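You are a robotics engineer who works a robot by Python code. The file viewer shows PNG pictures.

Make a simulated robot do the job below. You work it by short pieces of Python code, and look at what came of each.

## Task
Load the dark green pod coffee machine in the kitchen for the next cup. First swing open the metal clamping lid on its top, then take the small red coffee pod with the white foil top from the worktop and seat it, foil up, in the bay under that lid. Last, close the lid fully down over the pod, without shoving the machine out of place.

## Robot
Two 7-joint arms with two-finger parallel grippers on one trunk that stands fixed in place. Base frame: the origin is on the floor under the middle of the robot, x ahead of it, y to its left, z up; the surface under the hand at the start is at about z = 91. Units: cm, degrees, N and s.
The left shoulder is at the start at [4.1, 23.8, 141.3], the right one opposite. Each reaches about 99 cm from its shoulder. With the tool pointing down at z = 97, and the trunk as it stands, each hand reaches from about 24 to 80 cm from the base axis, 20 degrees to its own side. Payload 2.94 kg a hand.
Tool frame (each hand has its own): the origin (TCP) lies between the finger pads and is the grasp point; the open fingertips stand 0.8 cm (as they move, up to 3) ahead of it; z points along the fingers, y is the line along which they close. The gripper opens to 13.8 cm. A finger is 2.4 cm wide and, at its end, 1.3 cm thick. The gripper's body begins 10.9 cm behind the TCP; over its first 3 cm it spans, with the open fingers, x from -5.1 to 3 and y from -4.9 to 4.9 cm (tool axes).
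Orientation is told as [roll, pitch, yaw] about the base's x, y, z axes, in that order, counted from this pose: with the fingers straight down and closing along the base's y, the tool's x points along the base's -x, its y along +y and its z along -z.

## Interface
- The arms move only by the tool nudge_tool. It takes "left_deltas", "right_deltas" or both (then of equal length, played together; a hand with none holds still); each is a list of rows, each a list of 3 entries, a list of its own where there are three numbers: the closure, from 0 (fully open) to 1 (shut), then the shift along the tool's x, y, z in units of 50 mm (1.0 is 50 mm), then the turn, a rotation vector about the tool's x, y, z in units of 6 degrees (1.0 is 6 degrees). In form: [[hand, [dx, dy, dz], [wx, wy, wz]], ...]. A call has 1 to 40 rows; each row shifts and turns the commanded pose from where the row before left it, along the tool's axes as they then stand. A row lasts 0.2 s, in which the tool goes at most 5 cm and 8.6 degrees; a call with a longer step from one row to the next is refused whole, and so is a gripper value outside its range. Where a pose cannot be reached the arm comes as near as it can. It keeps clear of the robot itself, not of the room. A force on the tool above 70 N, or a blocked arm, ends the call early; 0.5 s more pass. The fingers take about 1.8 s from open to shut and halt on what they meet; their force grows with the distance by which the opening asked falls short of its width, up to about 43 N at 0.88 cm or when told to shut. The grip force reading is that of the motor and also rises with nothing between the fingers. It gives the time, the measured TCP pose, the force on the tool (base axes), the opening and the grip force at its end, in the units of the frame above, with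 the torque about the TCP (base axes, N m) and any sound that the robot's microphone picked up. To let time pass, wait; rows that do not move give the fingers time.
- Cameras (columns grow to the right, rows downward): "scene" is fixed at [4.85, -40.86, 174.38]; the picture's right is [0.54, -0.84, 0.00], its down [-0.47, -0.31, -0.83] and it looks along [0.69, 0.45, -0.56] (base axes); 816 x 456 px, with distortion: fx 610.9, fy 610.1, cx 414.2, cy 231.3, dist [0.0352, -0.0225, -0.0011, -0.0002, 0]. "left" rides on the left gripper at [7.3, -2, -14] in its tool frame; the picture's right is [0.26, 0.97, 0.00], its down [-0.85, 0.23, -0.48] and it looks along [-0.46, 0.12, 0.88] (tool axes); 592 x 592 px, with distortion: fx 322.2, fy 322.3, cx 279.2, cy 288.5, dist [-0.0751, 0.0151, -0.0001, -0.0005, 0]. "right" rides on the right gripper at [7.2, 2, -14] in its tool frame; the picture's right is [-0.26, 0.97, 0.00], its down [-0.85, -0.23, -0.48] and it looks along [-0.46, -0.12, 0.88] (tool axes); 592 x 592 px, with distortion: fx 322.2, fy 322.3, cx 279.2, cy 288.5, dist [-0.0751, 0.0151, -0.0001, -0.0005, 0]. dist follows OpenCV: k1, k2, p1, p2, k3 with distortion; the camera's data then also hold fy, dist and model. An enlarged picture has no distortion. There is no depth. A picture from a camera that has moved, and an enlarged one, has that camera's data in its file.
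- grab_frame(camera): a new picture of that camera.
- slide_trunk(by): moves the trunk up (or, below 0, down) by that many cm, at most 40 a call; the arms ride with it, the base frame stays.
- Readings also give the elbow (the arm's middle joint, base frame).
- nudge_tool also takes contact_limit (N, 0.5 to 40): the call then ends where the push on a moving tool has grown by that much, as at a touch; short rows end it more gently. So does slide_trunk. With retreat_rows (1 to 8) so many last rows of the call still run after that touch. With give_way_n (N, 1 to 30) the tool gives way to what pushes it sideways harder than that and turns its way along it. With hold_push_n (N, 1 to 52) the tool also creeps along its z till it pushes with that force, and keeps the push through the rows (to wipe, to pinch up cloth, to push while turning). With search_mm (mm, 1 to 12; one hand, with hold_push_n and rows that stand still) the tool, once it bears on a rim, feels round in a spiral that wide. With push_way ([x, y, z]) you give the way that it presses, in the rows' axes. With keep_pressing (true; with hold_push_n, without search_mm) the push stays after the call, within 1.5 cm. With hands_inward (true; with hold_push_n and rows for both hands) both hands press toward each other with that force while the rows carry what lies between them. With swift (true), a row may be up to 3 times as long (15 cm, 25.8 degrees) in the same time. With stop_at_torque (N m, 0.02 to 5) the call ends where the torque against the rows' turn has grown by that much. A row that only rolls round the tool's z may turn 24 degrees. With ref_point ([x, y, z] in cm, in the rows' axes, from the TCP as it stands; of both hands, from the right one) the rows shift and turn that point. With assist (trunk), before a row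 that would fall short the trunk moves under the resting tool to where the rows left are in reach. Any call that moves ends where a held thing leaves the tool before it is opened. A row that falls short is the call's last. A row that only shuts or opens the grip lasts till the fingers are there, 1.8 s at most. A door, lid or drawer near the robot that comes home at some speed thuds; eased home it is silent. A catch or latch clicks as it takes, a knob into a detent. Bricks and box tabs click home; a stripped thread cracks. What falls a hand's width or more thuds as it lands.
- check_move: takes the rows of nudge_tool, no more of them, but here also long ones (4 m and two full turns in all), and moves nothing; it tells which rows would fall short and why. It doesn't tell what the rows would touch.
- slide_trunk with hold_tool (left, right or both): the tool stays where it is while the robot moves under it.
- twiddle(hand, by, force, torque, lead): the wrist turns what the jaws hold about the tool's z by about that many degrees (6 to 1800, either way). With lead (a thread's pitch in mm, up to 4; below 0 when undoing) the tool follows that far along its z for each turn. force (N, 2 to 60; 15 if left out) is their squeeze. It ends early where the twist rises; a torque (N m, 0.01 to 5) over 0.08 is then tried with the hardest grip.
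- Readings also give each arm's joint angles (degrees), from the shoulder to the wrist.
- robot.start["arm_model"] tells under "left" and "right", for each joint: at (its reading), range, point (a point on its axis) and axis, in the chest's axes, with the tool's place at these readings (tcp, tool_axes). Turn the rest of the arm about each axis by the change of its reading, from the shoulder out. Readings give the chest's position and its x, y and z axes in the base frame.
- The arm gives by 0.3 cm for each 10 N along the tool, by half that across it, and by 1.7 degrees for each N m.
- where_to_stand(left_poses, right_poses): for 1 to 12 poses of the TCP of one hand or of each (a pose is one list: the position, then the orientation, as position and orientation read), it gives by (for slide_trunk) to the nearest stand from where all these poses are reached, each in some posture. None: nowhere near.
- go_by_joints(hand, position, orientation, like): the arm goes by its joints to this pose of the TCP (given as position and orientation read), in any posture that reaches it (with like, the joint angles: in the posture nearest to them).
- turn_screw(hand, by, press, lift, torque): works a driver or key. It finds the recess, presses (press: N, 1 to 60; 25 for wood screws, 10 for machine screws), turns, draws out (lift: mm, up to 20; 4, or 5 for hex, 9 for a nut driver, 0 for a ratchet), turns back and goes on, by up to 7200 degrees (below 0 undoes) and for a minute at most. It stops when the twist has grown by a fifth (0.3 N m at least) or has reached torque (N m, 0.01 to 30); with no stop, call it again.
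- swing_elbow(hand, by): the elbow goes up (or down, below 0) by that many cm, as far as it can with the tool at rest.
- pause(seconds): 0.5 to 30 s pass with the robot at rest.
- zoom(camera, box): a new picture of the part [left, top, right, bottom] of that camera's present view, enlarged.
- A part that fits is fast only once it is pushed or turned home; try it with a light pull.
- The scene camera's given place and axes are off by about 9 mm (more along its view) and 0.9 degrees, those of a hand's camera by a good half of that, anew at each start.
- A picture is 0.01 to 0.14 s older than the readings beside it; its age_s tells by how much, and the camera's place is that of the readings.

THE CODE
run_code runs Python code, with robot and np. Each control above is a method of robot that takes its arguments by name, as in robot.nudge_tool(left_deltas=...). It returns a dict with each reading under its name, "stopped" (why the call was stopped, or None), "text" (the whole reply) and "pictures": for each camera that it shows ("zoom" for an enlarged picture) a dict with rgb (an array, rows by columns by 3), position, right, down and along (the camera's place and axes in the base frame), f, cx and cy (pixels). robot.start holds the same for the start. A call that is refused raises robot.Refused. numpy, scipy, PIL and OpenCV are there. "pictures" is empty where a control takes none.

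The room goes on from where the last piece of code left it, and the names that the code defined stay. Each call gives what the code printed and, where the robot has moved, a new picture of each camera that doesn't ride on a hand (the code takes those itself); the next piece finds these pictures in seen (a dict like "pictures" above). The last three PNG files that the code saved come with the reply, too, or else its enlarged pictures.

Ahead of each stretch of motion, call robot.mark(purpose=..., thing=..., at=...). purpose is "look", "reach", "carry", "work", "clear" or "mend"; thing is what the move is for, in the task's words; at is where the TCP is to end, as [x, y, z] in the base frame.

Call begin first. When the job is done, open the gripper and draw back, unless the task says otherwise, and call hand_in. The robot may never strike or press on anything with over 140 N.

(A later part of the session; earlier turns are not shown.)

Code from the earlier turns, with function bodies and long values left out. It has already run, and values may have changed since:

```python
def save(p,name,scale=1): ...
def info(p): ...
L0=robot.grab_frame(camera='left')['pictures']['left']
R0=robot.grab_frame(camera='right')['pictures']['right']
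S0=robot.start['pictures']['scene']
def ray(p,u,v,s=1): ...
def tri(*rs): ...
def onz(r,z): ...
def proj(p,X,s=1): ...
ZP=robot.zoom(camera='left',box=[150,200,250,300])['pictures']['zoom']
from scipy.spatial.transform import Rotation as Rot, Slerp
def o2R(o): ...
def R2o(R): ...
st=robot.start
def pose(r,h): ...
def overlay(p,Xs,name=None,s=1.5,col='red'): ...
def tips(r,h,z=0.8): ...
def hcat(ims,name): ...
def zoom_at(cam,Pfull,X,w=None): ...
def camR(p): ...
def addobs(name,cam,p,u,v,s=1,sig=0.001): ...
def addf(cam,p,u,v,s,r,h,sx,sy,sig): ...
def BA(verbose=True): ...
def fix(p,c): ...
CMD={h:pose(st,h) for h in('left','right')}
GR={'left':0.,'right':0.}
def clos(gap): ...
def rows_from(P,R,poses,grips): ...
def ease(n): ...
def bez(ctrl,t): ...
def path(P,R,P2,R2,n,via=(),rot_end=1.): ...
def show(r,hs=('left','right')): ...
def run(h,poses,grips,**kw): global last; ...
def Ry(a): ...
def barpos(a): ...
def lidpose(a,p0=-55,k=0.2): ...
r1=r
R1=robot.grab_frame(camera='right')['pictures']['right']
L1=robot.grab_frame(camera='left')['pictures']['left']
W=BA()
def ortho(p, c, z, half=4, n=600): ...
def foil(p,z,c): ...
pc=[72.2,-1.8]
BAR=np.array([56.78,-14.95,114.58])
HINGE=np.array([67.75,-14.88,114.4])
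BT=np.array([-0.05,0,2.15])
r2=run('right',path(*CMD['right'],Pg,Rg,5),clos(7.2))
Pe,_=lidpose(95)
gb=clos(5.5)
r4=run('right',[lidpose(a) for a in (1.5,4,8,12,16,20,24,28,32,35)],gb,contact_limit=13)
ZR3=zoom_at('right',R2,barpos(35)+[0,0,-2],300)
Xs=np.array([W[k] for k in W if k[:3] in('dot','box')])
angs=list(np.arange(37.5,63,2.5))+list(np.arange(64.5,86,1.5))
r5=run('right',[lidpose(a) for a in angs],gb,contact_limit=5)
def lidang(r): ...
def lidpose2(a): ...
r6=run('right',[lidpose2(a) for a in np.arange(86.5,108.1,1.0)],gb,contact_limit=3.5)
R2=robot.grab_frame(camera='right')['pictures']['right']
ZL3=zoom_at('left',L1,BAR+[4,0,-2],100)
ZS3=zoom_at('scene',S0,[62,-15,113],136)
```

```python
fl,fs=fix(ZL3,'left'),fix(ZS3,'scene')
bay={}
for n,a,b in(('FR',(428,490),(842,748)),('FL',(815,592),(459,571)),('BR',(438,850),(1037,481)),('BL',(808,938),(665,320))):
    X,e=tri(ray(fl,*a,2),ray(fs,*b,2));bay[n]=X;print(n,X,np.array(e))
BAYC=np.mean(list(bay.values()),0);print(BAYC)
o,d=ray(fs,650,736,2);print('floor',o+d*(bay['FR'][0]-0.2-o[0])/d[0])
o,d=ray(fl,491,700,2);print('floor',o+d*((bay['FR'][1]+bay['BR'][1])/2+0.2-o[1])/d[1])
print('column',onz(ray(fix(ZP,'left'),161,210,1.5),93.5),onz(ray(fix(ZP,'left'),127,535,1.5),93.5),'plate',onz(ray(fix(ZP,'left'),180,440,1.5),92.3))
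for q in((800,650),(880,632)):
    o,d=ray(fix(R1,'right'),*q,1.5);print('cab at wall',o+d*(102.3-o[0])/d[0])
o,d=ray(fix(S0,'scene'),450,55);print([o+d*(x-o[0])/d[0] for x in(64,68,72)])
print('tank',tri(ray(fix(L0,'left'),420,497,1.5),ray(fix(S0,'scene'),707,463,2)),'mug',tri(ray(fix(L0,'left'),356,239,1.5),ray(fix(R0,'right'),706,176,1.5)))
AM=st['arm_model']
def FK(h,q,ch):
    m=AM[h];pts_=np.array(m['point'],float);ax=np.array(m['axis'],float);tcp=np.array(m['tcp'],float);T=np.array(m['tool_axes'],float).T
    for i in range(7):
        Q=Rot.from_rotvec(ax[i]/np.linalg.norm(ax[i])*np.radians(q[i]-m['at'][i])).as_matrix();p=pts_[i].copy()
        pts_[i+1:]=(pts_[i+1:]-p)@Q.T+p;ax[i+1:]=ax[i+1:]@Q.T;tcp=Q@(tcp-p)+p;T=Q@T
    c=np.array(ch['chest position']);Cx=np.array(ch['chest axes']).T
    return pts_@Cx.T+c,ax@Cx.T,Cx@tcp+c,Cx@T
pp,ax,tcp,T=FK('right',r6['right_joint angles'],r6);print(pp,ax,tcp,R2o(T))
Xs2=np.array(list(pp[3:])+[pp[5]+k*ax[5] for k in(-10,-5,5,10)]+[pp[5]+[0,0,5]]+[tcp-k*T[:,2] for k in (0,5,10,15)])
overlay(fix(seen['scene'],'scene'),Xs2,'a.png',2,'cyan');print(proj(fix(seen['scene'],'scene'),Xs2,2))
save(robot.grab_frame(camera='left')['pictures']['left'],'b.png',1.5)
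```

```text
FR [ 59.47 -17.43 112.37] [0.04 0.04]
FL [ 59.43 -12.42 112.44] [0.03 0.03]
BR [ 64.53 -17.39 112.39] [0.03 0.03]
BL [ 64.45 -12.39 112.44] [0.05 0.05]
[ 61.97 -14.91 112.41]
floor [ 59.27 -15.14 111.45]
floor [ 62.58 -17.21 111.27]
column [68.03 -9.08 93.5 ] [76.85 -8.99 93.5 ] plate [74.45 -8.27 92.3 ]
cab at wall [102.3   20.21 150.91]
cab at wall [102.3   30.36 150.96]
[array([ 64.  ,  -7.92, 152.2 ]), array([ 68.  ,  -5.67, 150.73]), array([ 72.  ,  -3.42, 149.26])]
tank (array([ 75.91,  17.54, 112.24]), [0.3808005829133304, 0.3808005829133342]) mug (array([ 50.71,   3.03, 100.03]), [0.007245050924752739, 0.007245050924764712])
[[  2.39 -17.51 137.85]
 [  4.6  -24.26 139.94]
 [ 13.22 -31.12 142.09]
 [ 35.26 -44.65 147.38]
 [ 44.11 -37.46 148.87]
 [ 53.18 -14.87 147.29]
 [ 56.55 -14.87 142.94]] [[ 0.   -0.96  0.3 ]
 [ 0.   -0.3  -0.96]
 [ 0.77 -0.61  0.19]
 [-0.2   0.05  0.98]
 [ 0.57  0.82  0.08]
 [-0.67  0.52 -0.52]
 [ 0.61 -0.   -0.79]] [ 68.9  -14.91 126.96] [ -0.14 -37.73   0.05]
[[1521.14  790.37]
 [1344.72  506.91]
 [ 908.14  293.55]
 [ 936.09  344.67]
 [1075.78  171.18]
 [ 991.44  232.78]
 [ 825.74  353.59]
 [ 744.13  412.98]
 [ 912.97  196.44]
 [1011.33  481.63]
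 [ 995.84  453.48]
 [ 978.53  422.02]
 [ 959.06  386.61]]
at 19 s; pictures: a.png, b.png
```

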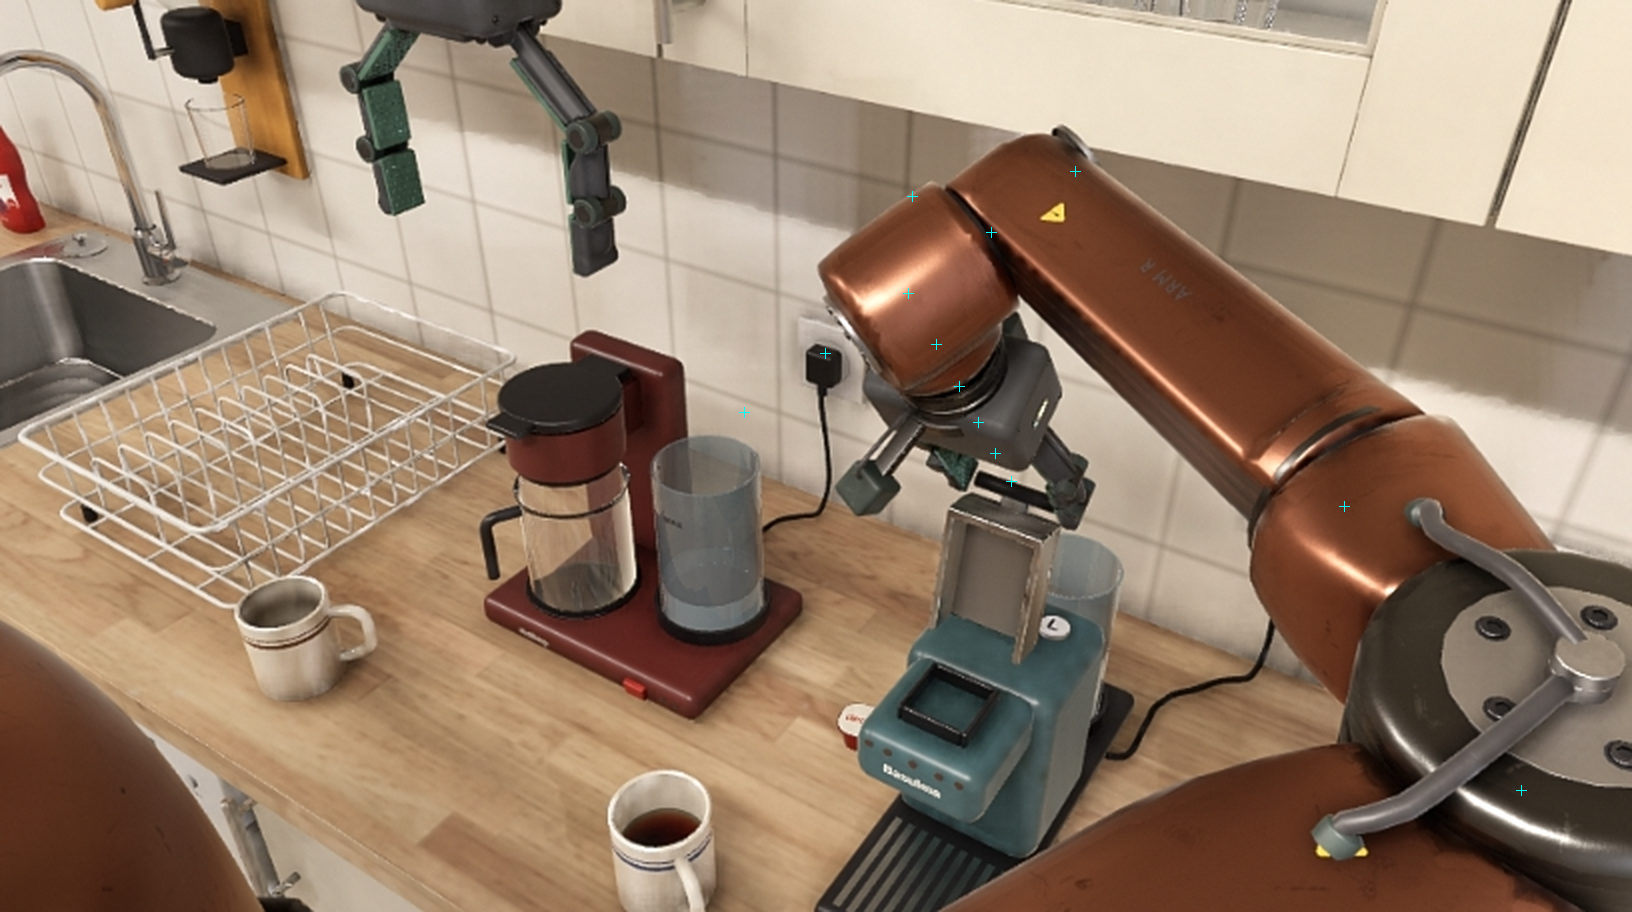

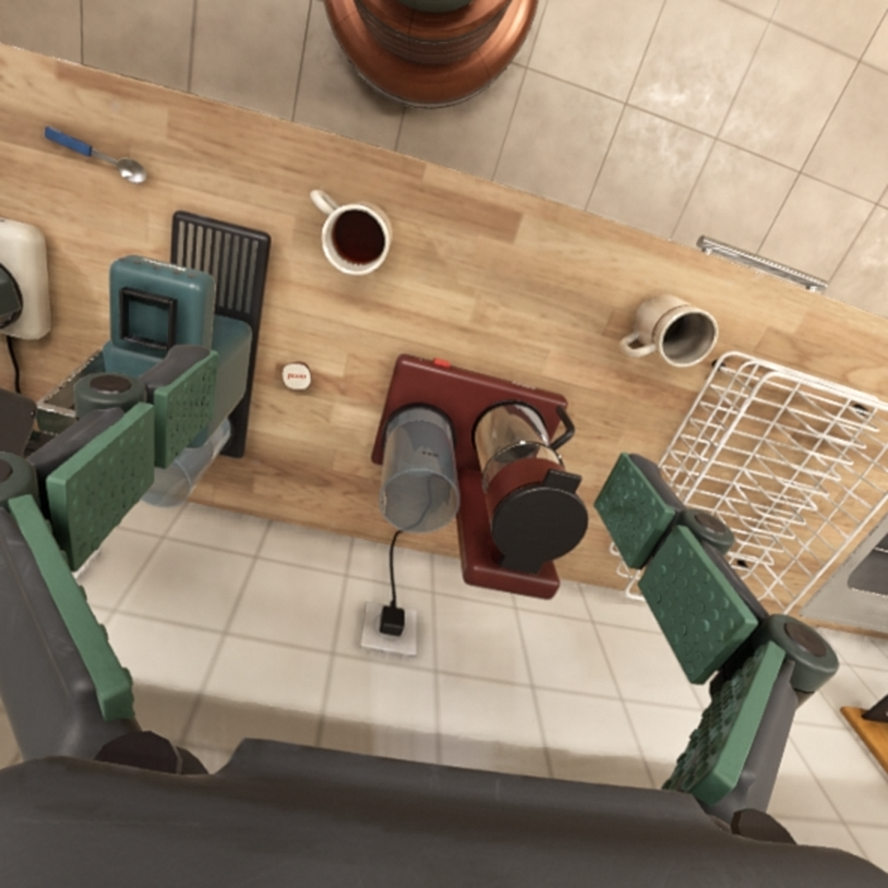

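```python
def IKstep(h,q,P,R,ch):
    q=np.array(q,float)
    for it in range(30):
        pp,ax,tcp,T=FK(h,q,ch)
        e=np.r_[(P-tcp)/100,Rot.from_matrix(R@T.T).as_rotvec()]
        if np.linalg.norm(e)<1e-4:break
        J=np.array([np.r_[np.cross(a,(tcp-p)/100),a] for p,a in zip(pp,ax)]).T
        q+=np.degrees(J.T@np.linalg.solve(J@J.T+1e-4*np.eye(6),e))
    return q
BOX={'cab':([64,-100,150.5],[102,100,220]),'head':([57,-20,105],[67,-9.8,111.4]),'col':([66,-20.8,91],[86,-9,111.4]),'lid':([64.7,-18.6,114],[71,-11.3,126]),
'tank':([71,12.6,91],[81,22.5,112.5]),'drip':([64,23,91],[88,37,122]),'dripbase':([65,11.5,91],[88,37,95]),'mug':([44,-4,91],[55,7.5,100.3])}
def spheres(h,q,ch,gap):
    pp,ax,tcp,T=FK(h,q,ch);S=[('wrist',pp[5],6),('wrist',pp[6],5.5),('elbow',pp[3],8),('fore',pp[4],7)]
    for sg in((-1,1) if h=='left' else(-1,)):
        for t in(0,.3,.6):S.append((f'fore{sg}',(pp[5]+sg*7.5*ax[5])*(1-t)+pp[4]*t,5))
    S.append(('cam',tcp+T@[7.3,-2 if h=='left' else 2,-15],2.8))
    for x in(-4.1,2):
        for y in(-3.9,3.9):
            for z in(-11.9,-16.5):S.append(('body',tcp+T@[x,y,z],1.3))
    for y in(-1,1):
        for z,rr in((2,1),(-1,1.5),(-4.5,1.6)):S.append(('finger',tcp+T@[0,y*(gap/2+rr*.8),z],rr))
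    return S
def sim(h,ps,r,gap=7,q=None):
    q=r[h+'_joint angles'] if q is None else q;best={}
    for i,(P,R) in enumerate(ps):
        q=IKstep(h,q,P,R,r)
        for n,c,rad in spheres(h,q,r,gap):
            for b,(lo,hi) in BOX.items():
                d=np.linalg.norm(np.maximum(0,np.maximum(np.array(lo)-c,c-np.array(hi))))-rad
                if b not in best or d<best[b][0]:best[b]=(round(float(d),1),n,i)
    print(best);print('q',q,'elbow',FK(h,q,r)[0][3]);return q
def steps(P,R,ps):
    rows=rows_from(P,R,ps,[0]*len(ps));print('max step',max(np.linalg.norm(a[1])*5 for a in rows),max(np.linalg.norm(a[2])*6 for a in rows))
P,R=CMD['right']
psR=path(P,R,np.array([56,-40,131.]),o2R([0,-38,15]),13,via=[P-9*R[:,2]+[-3,0,-2]])
steps(P,R,psR);sim('right',psR[2:],r6,9.5)
print(robot.check_move(right_deltas=rows_from(P,R,psR,[0.3]*len(psR)))['text'])
POD=np.array([72.3,-1.86,94.0]);YAW=13.3-90;TILT=15
Rp=o2R([0,-TILT,YAW]);Pp=POD+[0,0,-0.45]-2.55*Rp[:,2];Ppre=Pp-5*Rp[:,2];print(Pp,Ppre)
P,R=pose(r6,'left');print(P,CMD['left'][0])
psL=path(P,R,Ppre,Rp,22,via=[[50,7,122],[66,2,116]],rot_end=0.85)
steps(P,R,psL);q=sim('left',psL+[(Pp,Rp)],r6,7)
Rb=o2R([0,-TILT,0]);Pb=np.array([61.97,-14.91,113.9-0.45])-2.55*Rb[:,2]
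psC=path(Pp,Rp,Pb+[0,0,2.8],Rb,18,via=[Pp+[-1,1,14],[58,2,122],[59,-8,120]],rot_end=0.85)
steps(Pp,Rp,psC);q=sim('left',psC+[(Pb,Rb)],r6,4,q)
print(robot.check_move(left_deltas=rows_from(P,R,psL[1::2]+[(Pp,Rp)]+psC+[(Pb,Rb)],[0.3]*40))['text'])
```

```text
max step 4.0919520781846845 1.8158291429173543
{'cab': (2.8, 'fore-1', 0), 'head': (14.3, 'finger', 0), 'col': (14.2, 'finger', 0), 'lid': (0.6, 'finger', 1), 'tank': (25.6, 'finger', 0), 'drip': (31.6, 'finger', 0), 'dripbase': (37.1, 'finger', 0), 'mug': (28.8, 'finger', 0)}
q [  74.6   103.83  -66.7   106.9   -77.62   53.47 -171.89] elbow [  9.86 -60.02 150.16]
every row is in reach
[72.15 -1.22 96.01] [ 71.85   0.04 100.84]
[ 49.93  10.37 145.82] [ 49.95  10.42 145.8 ]
max step 3.524949951516988 6.536398604507031
{'cab': (-2.2, 'fore-1', 9), 'head': (5.7, 'body', 22), 'col': (4.7, 'body', 22), 'lid': (6.2, 'fore1', 22), 'tank': (1.6, 'cam', 21), 'drip': (4.8, 'fore-1', 22), 'dripbase': (10.1, 'finger', 22), 'mug': (9.8, 'finger', 15)}
q [ 80.75  16.38 -88.75  48.29 102.01 -58.81 -33.2 ] elbow [ 41.41  22.55 132.47]
max step 3.6362288442787842 7.856960621738223
{'cab': (0.4, 'fore-1', 14), 'head': (1.6, 'finger', 18), 'col': (3.9, 'finger', 18), 'lid': (1.9, 'finger', 18), 'tank': (2.3, 'cam', 0), 'drip': (4.8, 'fore-1', 0), 'dripbase': (10.4, 'finger', 0), 'mug': (11.7, 'finger', 3)}
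q [109.22  15.43 -97.03  80.89  96.5  -67.06  86.36] elbow [ 39.95  16.38 150.4 ]
left hand would fall short: row 24, 25, 26, 27, 28, 29, 30, 31 (row 24: the arm would meet the other arm; short by 0.4 cm and 1.0 degrees; the last pose is in reach with the trunk moved by 15.0 cm; with assist the robot looks for a place from which the rows are in reach)
at 19 s; pictures: scene
```

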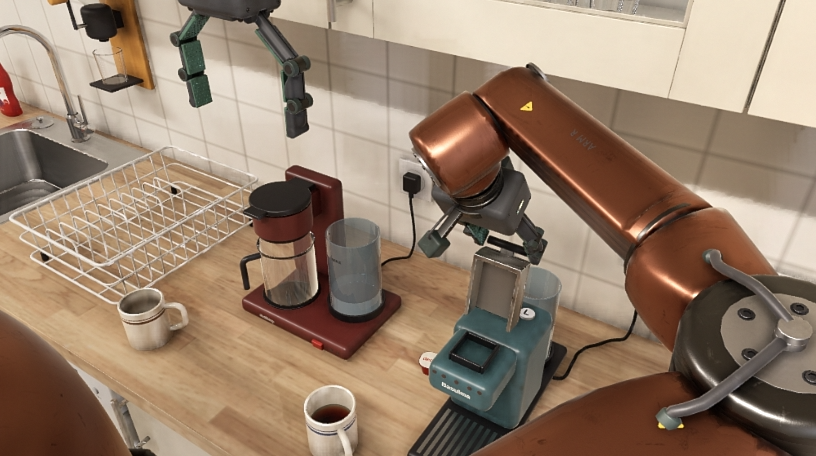

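```python
P,R=CMD['right'];Pe=np.array([55,-39,132.])
BAROPEN=P+R@BT
psR=path(P,R,Pe,o2R([0,-36,8]),13,via=[P-7*R[:,2],[58,-18,132]])
steps(P,R,psR);sim('right',psR[2:],r6,9.5)
for p,_ in psR[:6]:print(p+2.4*R[:,2])
robot.mark(purpose='clear',thing='metal clamping lid',at=[float(a) for a in Pe])
r7=run('right',[(P,R)]+psR,clos(9.5))
R3=robot.grab_frame(camera='right')['pictures']['right'];save(R3,'a.png',1.5)
```

```text
max step 4.29282573097968 0.9929097565365304
{'cab': (2.4, 'fore-1', 0), 'head': (14.9, 'finger', 0), 'col': (14.8, 'finger', 0), 'lid': (1.2, 'finger', 0), 'tank': (25.7, 'finger', 0), 'drip': (31.5, 'finger', 0), 'dripbase': (37.5, 'finger', 0), 'mug': (29.5, 'finger', 0)}
q [  78.99  102.34  -66.11  109.56  -83.77   60.59 -158.18] elbow [ 10.84 -59.77 150.5 ]
[ 70.15 -14.89 125.37]
[ 69.58 -14.92 126.02]
[ 68.63 -15.06 126.94]
[ 67.3  -15.46 127.93]
[ 65.67 -16.35 128.81]
[ 63.85 -17.94 129.46]
t 23.0 stopped None
right {'position': [55.07, -39.17, 131.77], 'orientation': [0.1, -36.5, 8.1], 'wrist_force': [0.2, -0.6, -0.1], 'ft_torque': [0.03, 0.03, 0.02], 'finger_gap': 9.52, 'grasp_force': 0.1, 'joint angles': [76.3, 102.5, -63.6, 109.7, -84.0, 59.9, -158.3], 'elbow': [10.62, -59.94, 150.6]}
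   right joints allow a turn about the tool's z of: [330.0, -10.0]
   trunk travel left (down, up): [-54.9, 18.5]
   chest position: [0.43, -0.02, 137.86]
cmd [ 55. -39. 132.] [  0. -36.   8.]
at 23 s; pictures: scene, a.png
```

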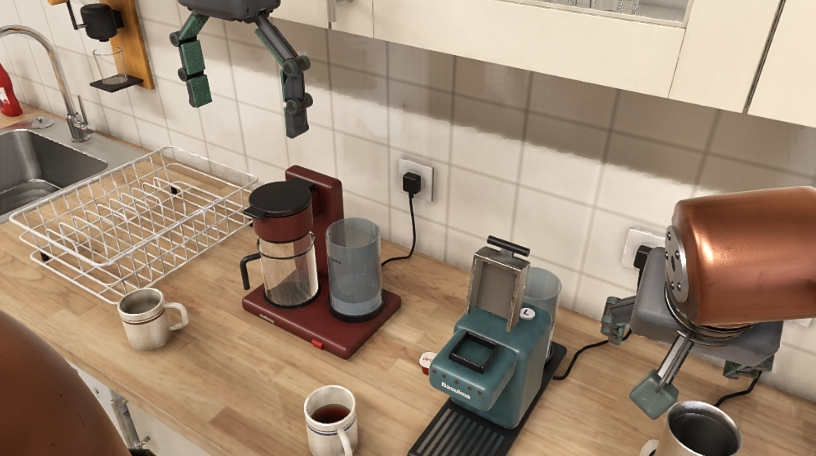

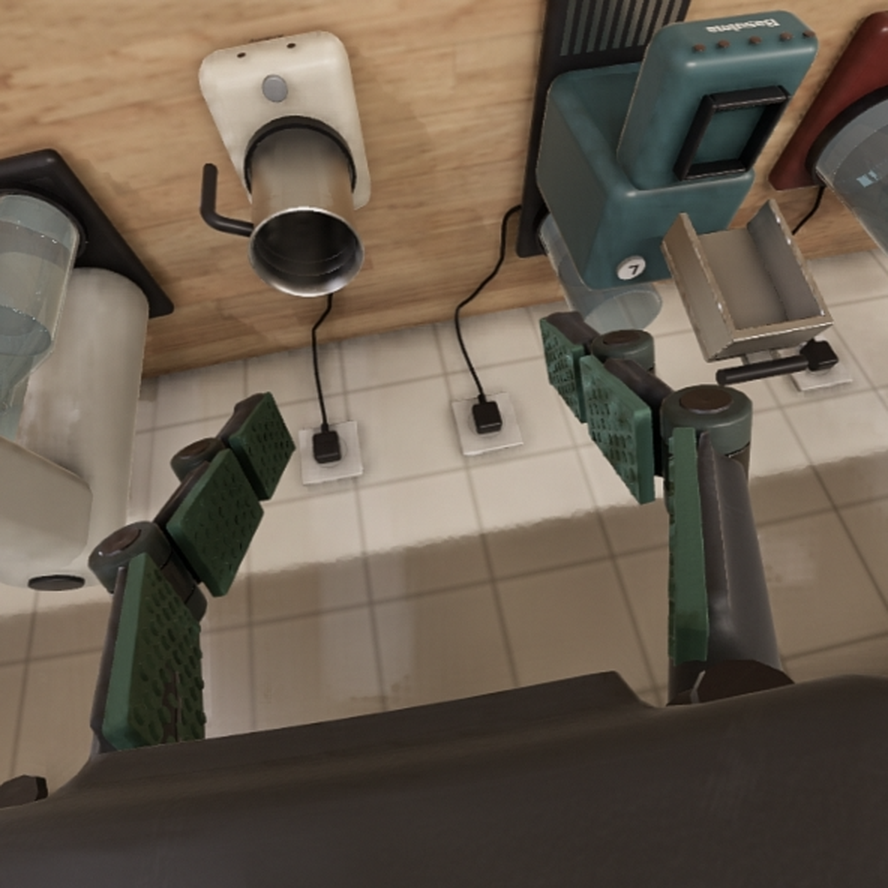

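```python
print(pose(r7,'left'))
CMD['left']=(np.mean([pose(x,'left')[0] for x in(st,r1,r2,r4,r5,r6,r7)],0),o2R([0,0,0]))
P,R=CMD['left'];print(P)
psL=path(P,R,Ppre,Rp,22,via=[[47,7,118],[63,1,113]],rot_end=0.85)
steps(P,R,psL);q=sim('left',psL+[(Pp,Rp)],r7,7)
psC=path(Pp,Rp,Pb+[0,0,2.5],Rb,18,via=[Pp+[-1,0,13],[57,2,120],[58,-9,119.5]],rot_end=0.85)
steps(Pp,Rp,psC);q=sim('left',psC+[(Pb,Rb)],r7,4,q)
print(robot.check_move(left_deltas=rows_from(P,R,psL[1::2]+[(Pp,Rp)]+psC+[(Pb,Rb)]+[lidpose2(a) for a in(102,80,60,40,20,0)],[0.3]*40))['text'])
```

```text
(array([ 49.93,  10.4 , 145.82]), array([[-1.,  0.,  0.],
       [ 0.,  1.,  0.],
       [ 0.,  0., -1.]]))
[ 49.93  10.4  145.82]
max step 3.6028472545629384 6.536398604507031
{'cab': (0.8, 'fore-1', 8), 'head': (5.7, 'body', 22), 'col': (4.7, 'body', 22), 'lid': (6.2, 'fore1', 22), 'tank': (1.6, 'cam', 21), 'drip': (4.8, 'fore-1', 22), 'dripbase': (10.1, 'finger', 22), 'mug': (7.7, 'finger', 14)}
q [ 80.97  16.32 -89.25  48.21 102.55 -58.6  -33.29] elbow [ 41.43  22.5  132.57]
max step 3.5674674099747374 7.856960621738223
{'cab': (0.7, 'fore-1', 16), 'head': (1.6, 'finger', 18), 'col': (3.9, 'finger', 18), 'lid': (1.9, 'finger', 18), 'tank': (2.3, 'cam', 0), 'drip': (4.9, 'fore-1', 0), 'dripbase': (10.4, 'finger', 0), 'mug': (11.3, 'finger', 5)}
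q [109.67  15.32 -97.59  80.82  97.07 -66.58  86.27] elbow [ 39.85  16.26 150.62]
every row is in reach
at 23 s; pictures: scene
```

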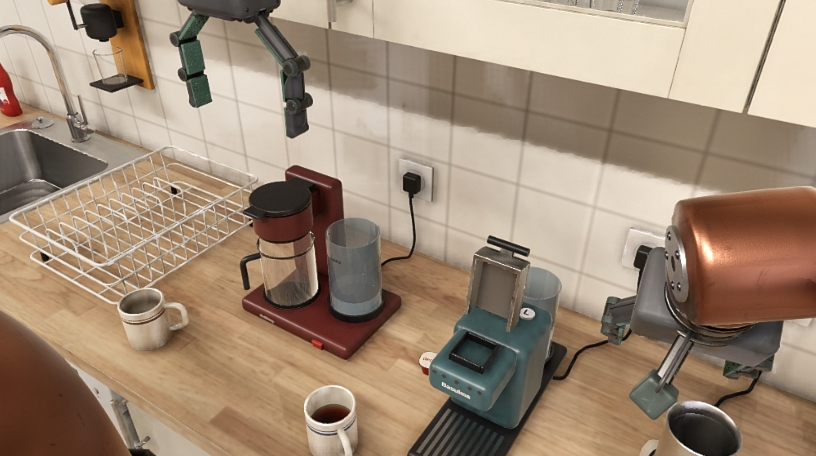

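```python
robot.mark(purpose='reach',thing='small red coffee pod',at=[float(a) for a in Pp])
r8=run('left',psL,list(np.minimum(1,np.arange(1,23)/14)*clos(6.0)))
L4=robot.grab_frame(camera='left')['pictures']['left']
ZL4=zoom_at('left',L4,POD,200)
Xs=np.array([POD,W['pod_e']]+list(tips(r8,'left',2.8)))
overlay(fix(L4,'left'),Xs,'a.png');overlay(fix(ZL4,'left'),Xs,'b.png',2)
P,R=pose(r8,'left');print(R.T@(L4['position']-P))
foil(fix(ZL4,'left'),94,pc)
hcat([ortho(fix(ZL4,'left'),pc,94),ortho(fix(ZL4,'left'),pc,91.5)],'c.png')
```

```text
t 27.7 stopped None
left {'position': [71.93, 0.0, 101.02], 'orientation': [-0.1, -15.0, -76.6], 'wrist_force': [-0.5, -0.5, 1.6], 'ft_torque': [-0.01, 0.0, -0.01], 'finger_gap': 6.0, 'grasp_force': 0.0, 'joint angles': [83.8, 22.7, -87.8, 57.5, 102.0, -61.0, -29.1], 'elbow': [41.99, 26.2, 135.42]}
   left joints allow a turn about the tool's z of: [140.0, -210.0]
   trunk travel left (down, up): [-54.9, 18.5]
   chest position: [0.44, -0.05, 137.91]
cmd [ 71.85   0.04 100.84] [ -0.  -15.  -76.7]
[  7.26  -1.9  -13.9 ]
centre 72.50446975267647 -1.68578924103976 r 1.9501437460225253 2.1166901487537393 [ 2.03 -0.04 -0.06 -0.    0.  ] corner dir -31.540826522112205
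at 28 s; pictures: scene, a.png, b.png, c.png
```

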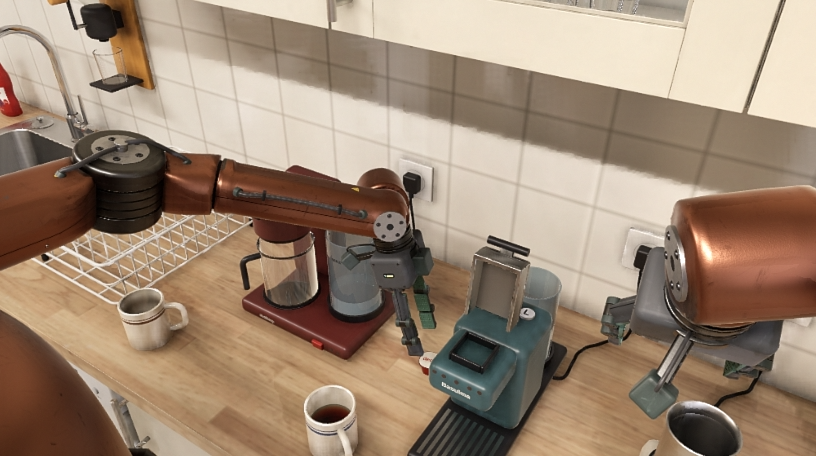

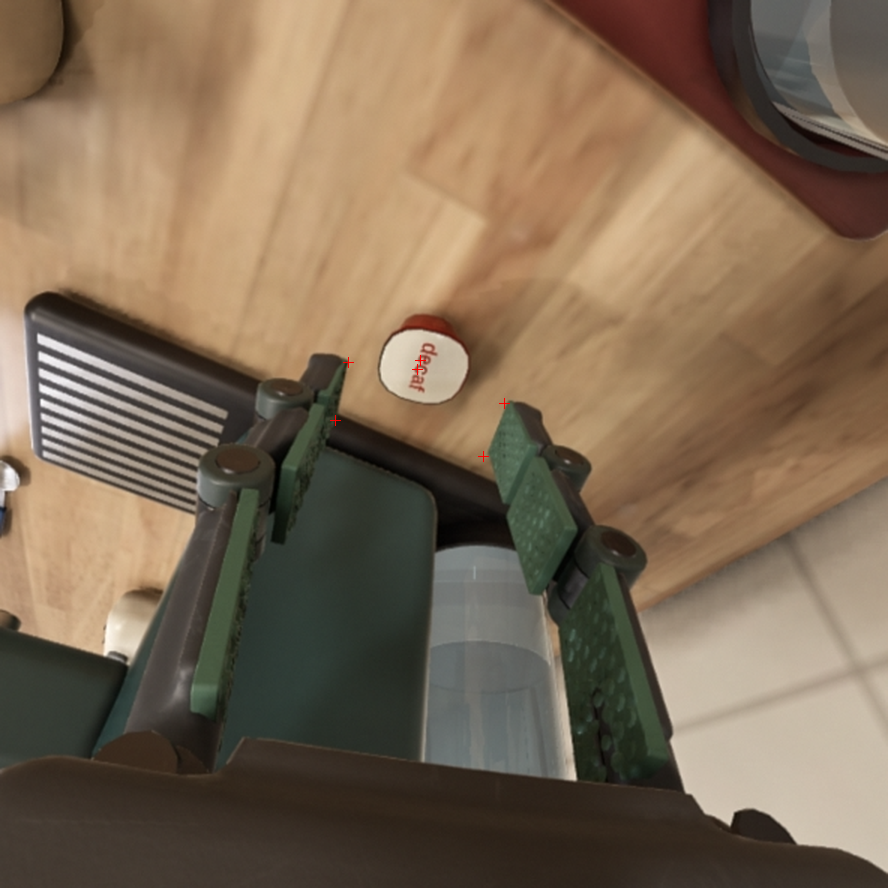

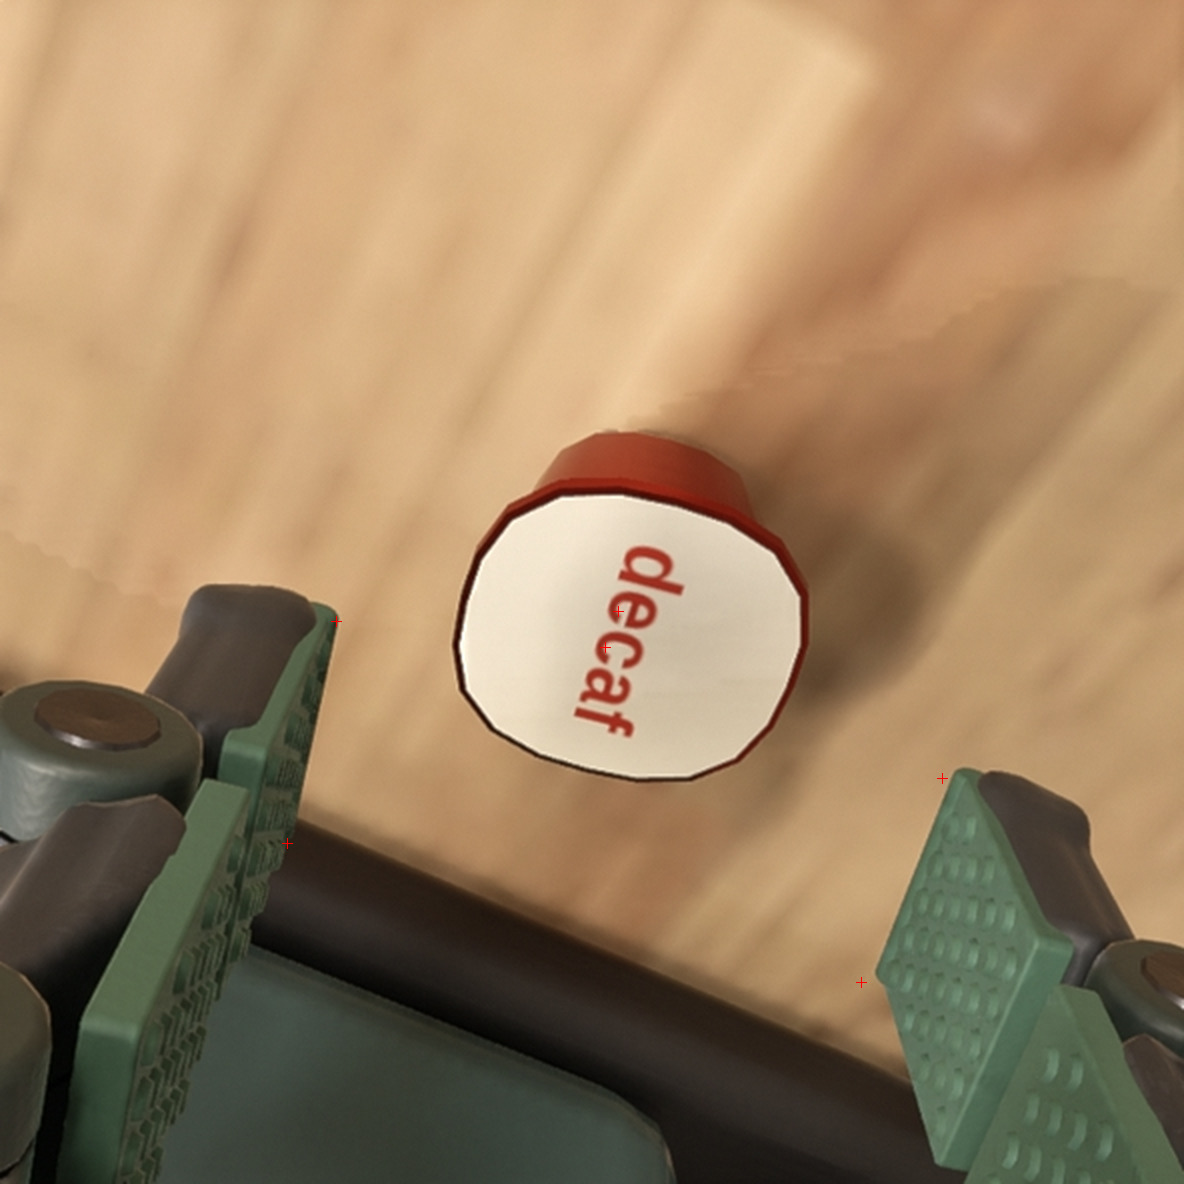

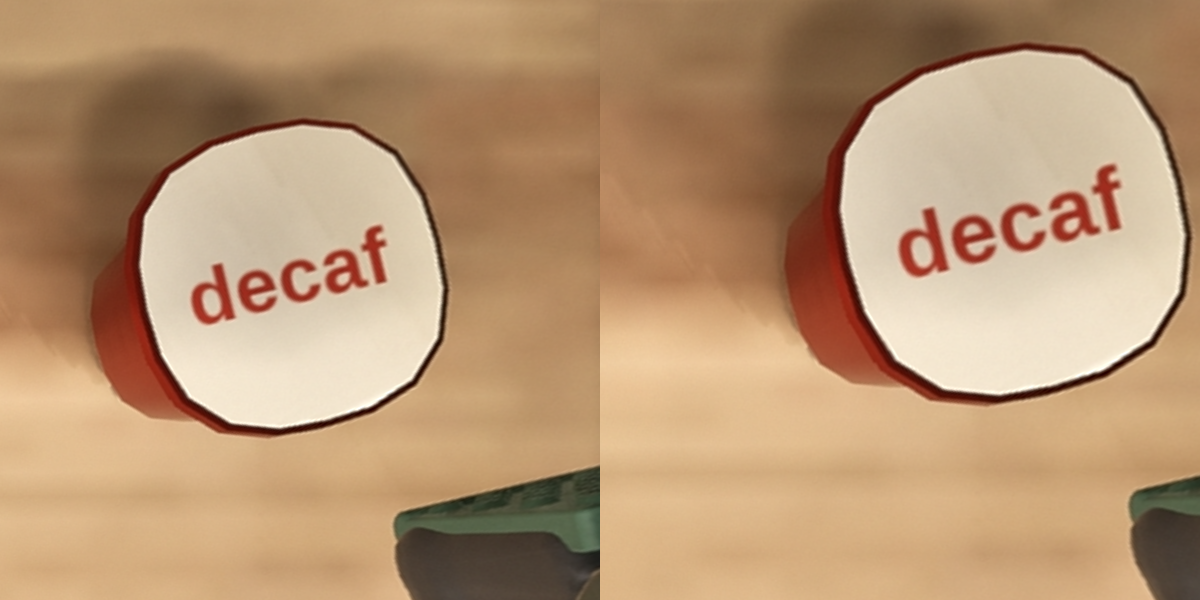

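```python
POD=np.array([72.45,-1.82,93.8])
Pp=POD+[0,0,-0.5]-2.5*Rp[:,2]
robot.mark(purpose='reach',thing='small red coffee pod',at=[float(a) for a in Pp])
ps=path(*CMD['left'],Pp,Rp,6)
r9=run('left',ps+[(Pp,Rp)]*2,[clos(g) for g in(6,5.8,5.6,5.4,5.3,5.3,3.75,3.75)])
L5=robot.grab_frame(camera='left')['pictures']['left']
ZL5=zoom_at('left',L5,POD,200)
ZS5=zoom_at('scene',S0,POD,136)
Xs=np.array([POD]+list(tips(r9,'left',2.9)))
overlay(fix(ZS5,'scene'),Xs,'a.png',2);overlay(fix(ZL5,'left'),Xs,'b.png',2)
```

```text
t 30.1 stopped None
left {'position': [72.45, -1.16, 95.81], 'orientation': [-0.4, -14.8, -76.6], 'wrist_force': [-0.1, 0.5, 0.2], 'mean force': [0.03, -0.08, 0.13], 'ft_torque': [0.01, -0.02, 0.0], 'finger_gap': 4.14, 'grasp_force': 15.9, 'joint angles': [80.5, 14.9, -88.0, 45.1, 102.4, -59.8, -35.1], 'elbow': [41.22, 21.63, 131.93]}
   left joints allow a turn about the tool's z of: [130.0, -220.0]
   trunk travel left (down, up): [-54.9, 18.5]
   chest position: [0.44, -0.04, 137.87]
cmd [72.3  -1.19 95.71] [  0.  -15.  -76.7]
at 30 s; pictures: scene, a.png, b.png
```

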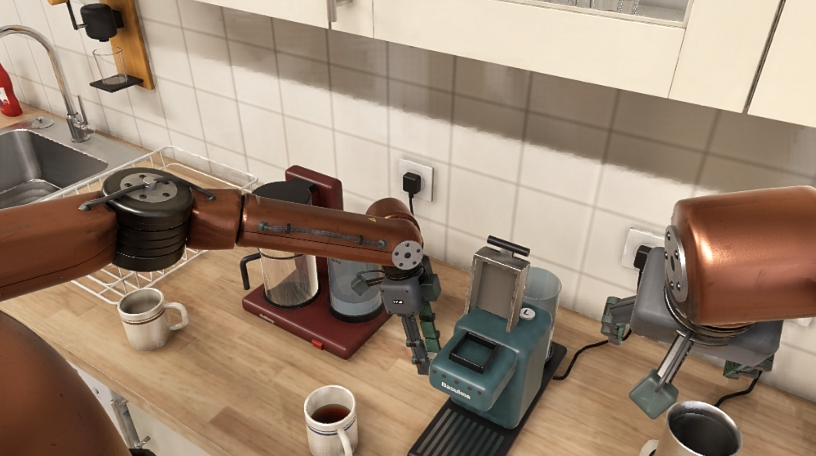

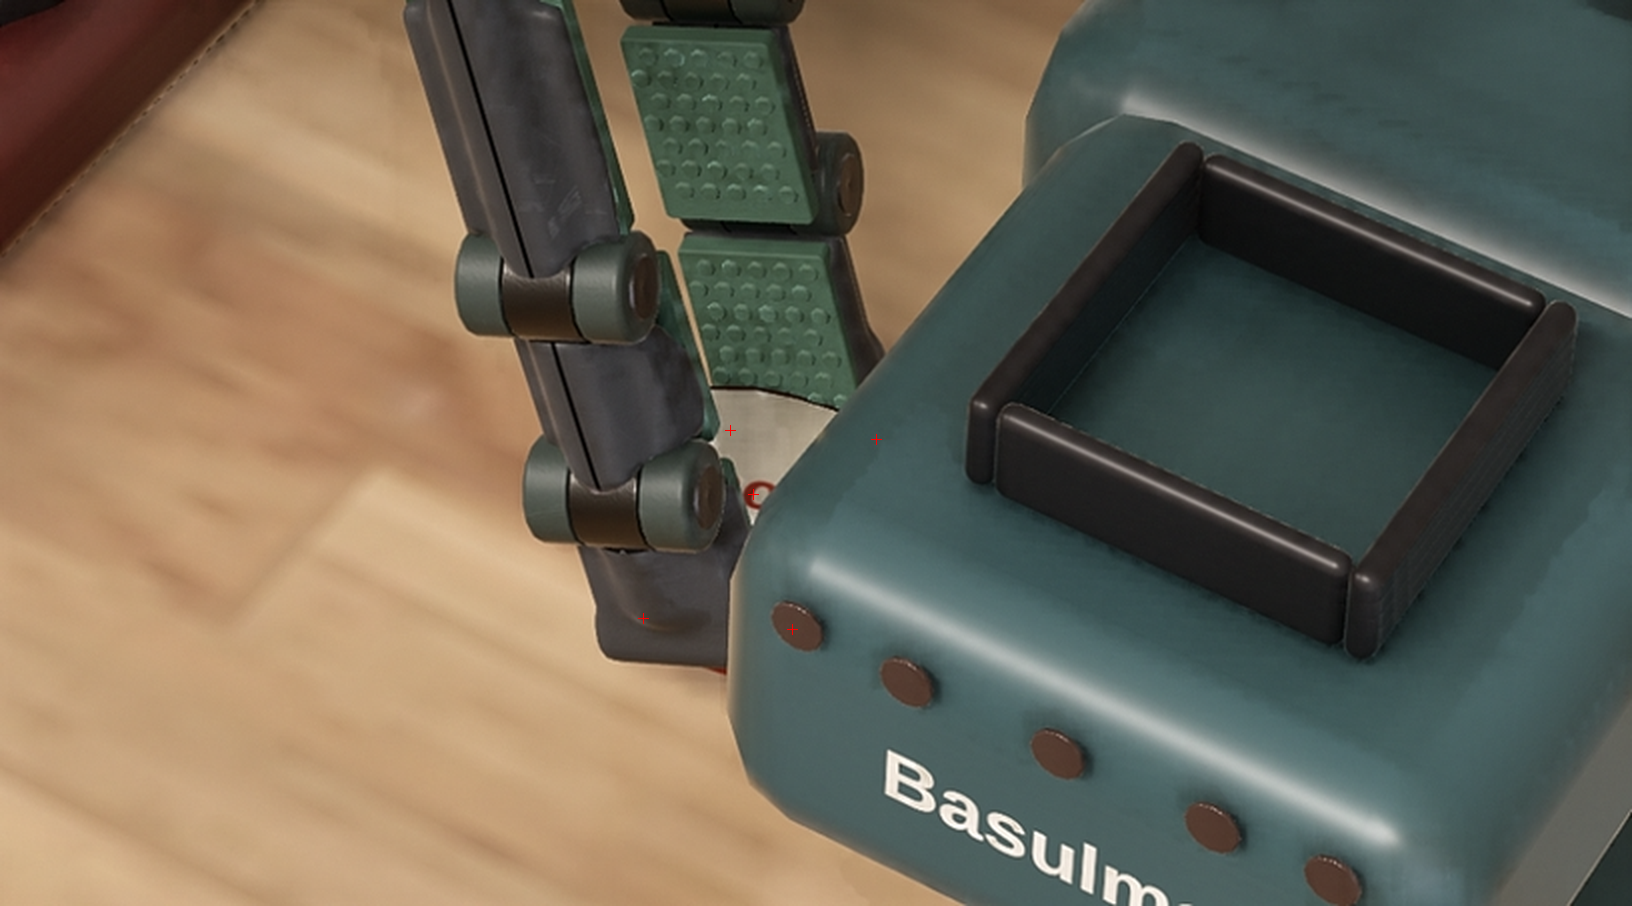

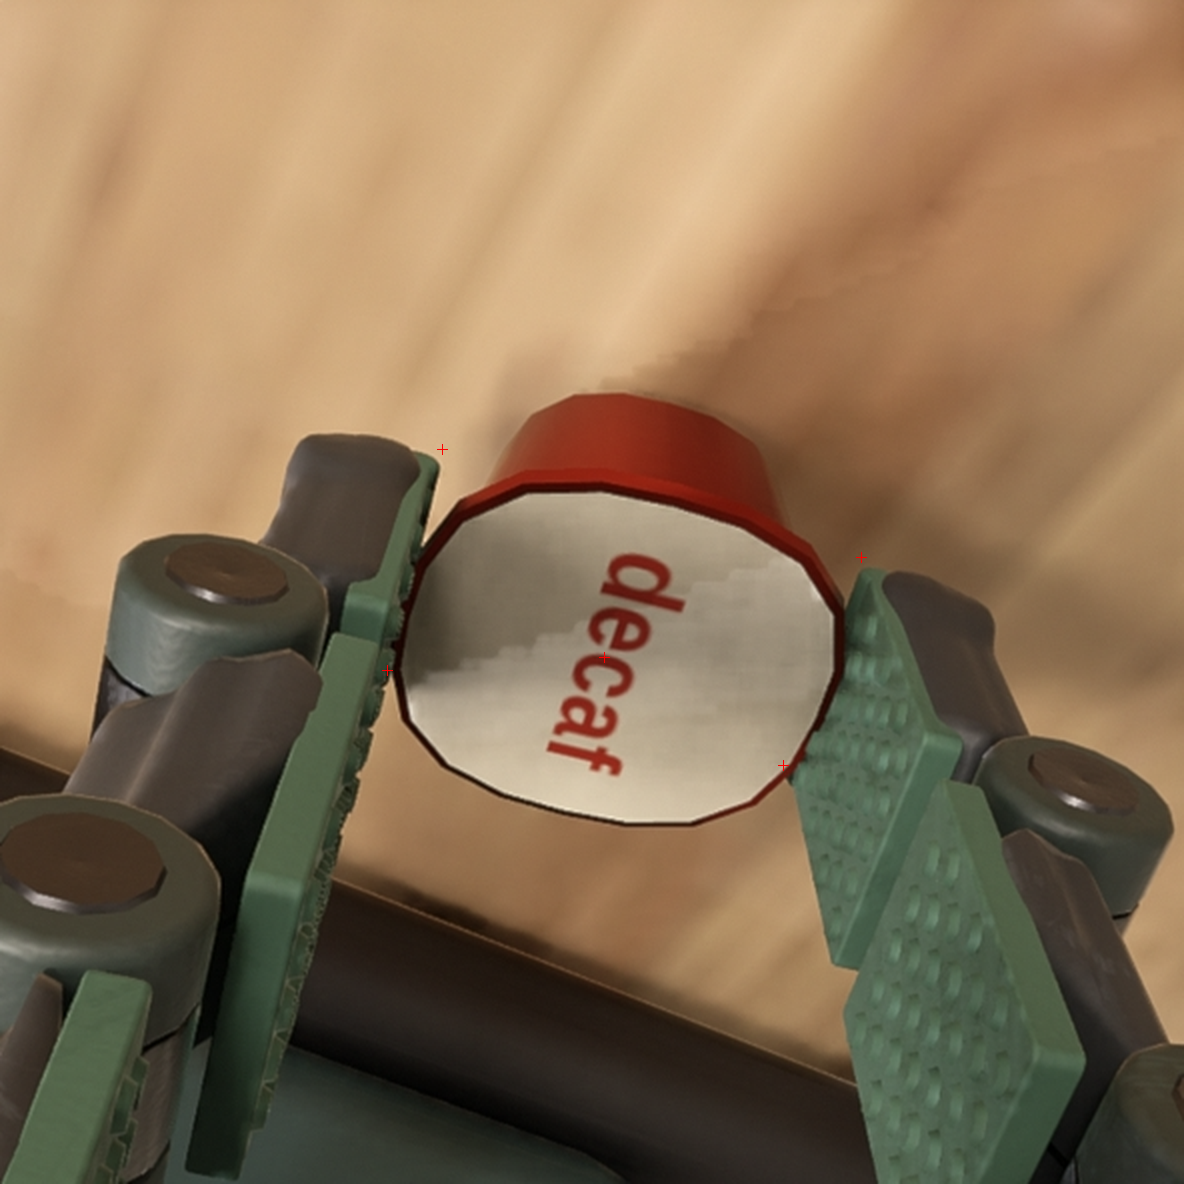

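```python
PT=Rp.T@(POD-Pp)
SEAT=np.array([61.97,-14.91,113.95]);Pb=SEAT-Rb@PT
psC=path(Pp,Rp,Pb+[0,0,2.3],Rb,20,via=[Pp+[-1,0,13],[57,2,121],[59,-10,120.5]],rot_end=0.85)
steps(Pp,Rp,psC);q=sim('left',psC+[(Pb,Rb)],r9,4)
print(np.array([p+R@PT-[0,0,2.6] for p,R in psC[8:]]))
gp=GR['left']
robot.mark(purpose='carry',thing='small red coffee pod',at=[float(a) for a in Pb])
r10=run('left',psC,gp)
L6=robot.grab_frame(camera='left')['pictures']['left']
ZL6=zoom_at('left',L6,SEAT,220)
ZS6=zoom_at('scene',S0,SEAT,136)
ZR6=zoom_at('right',R3,SEAT,140)
Xs=np.array([SEAT+[0,0,2.3]]+list(bay.values()))
overlay(fix(ZS6,'scene'),Xs,'a.png',2);overlay(fix(ZL6,'left'),Xs,'b.png',2);overlay(fix(ZR6,'right'),Xs,'c.png',2)
```

```text
max step 3.312835129499371 7.076983170835242
{'cab': (0.6, 'fore-1', 14), 'head': (1.5, 'finger', 20), 'col': (3.9, 'finger', 20), 'lid': (1.9, 'finger', 20), 'tank': (2.1, 'cam', 0), 'drip': (4.8, 'fore-1', 0), 'dripbase': (10.3, 'finger', 0), 'mug': (11.5, 'finger', 6)}
q [108.91  15.45 -96.72  80.88  96.12 -67.33  86.41] elbow [ 40.02  16.44 150.22]
[[ 64.39  -2.38 109.48]
 [ 62.87  -3.36 111.53]
 [ 61.7   -4.69 113.07]
 [ 60.95  -6.31 114.08]
 [ 60.62  -8.08 114.62]
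 [ 60.61  -9.83 114.77]
 [ 60.83 -11.41 114.65]
 [ 61.15 -12.73 114.41]
 [ 61.48 -13.73 114.12]
 [ 61.74 -14.41 113.87]
 [ 61.91 -14.79 113.71]
 [ 61.97 -14.91 113.65]]
t 34.5 stopped None
left {'position': [61.46, -14.87, 118.27], 'orientation': [-0.2, -15.1, 0.0], 'wrist_force': [-0.1, -0.1, -0.2], 'ft_torque': [-0.01, 0.02, 0.02], 'finger_gap': 4.14, 'grasp_force': 15.8, 'joint angles': [110.9, 16.4, -95.9, 80.9, 98.1, -68.3, 85.2], 'elbow': [39.58, 16.6, 151.78]}
   left joints allow a turn about the tool's z of: [250.0, -90.0]
   trunk travel left (down, up): [-54.9, 18.5]
   chest position: [0.43, -0.05, 137.91]
cmd [ 61.32 -14.91 118.16] [  0. -15.   0.]
at 34 s; pictures: scene, a.png, b.png, c.png
```

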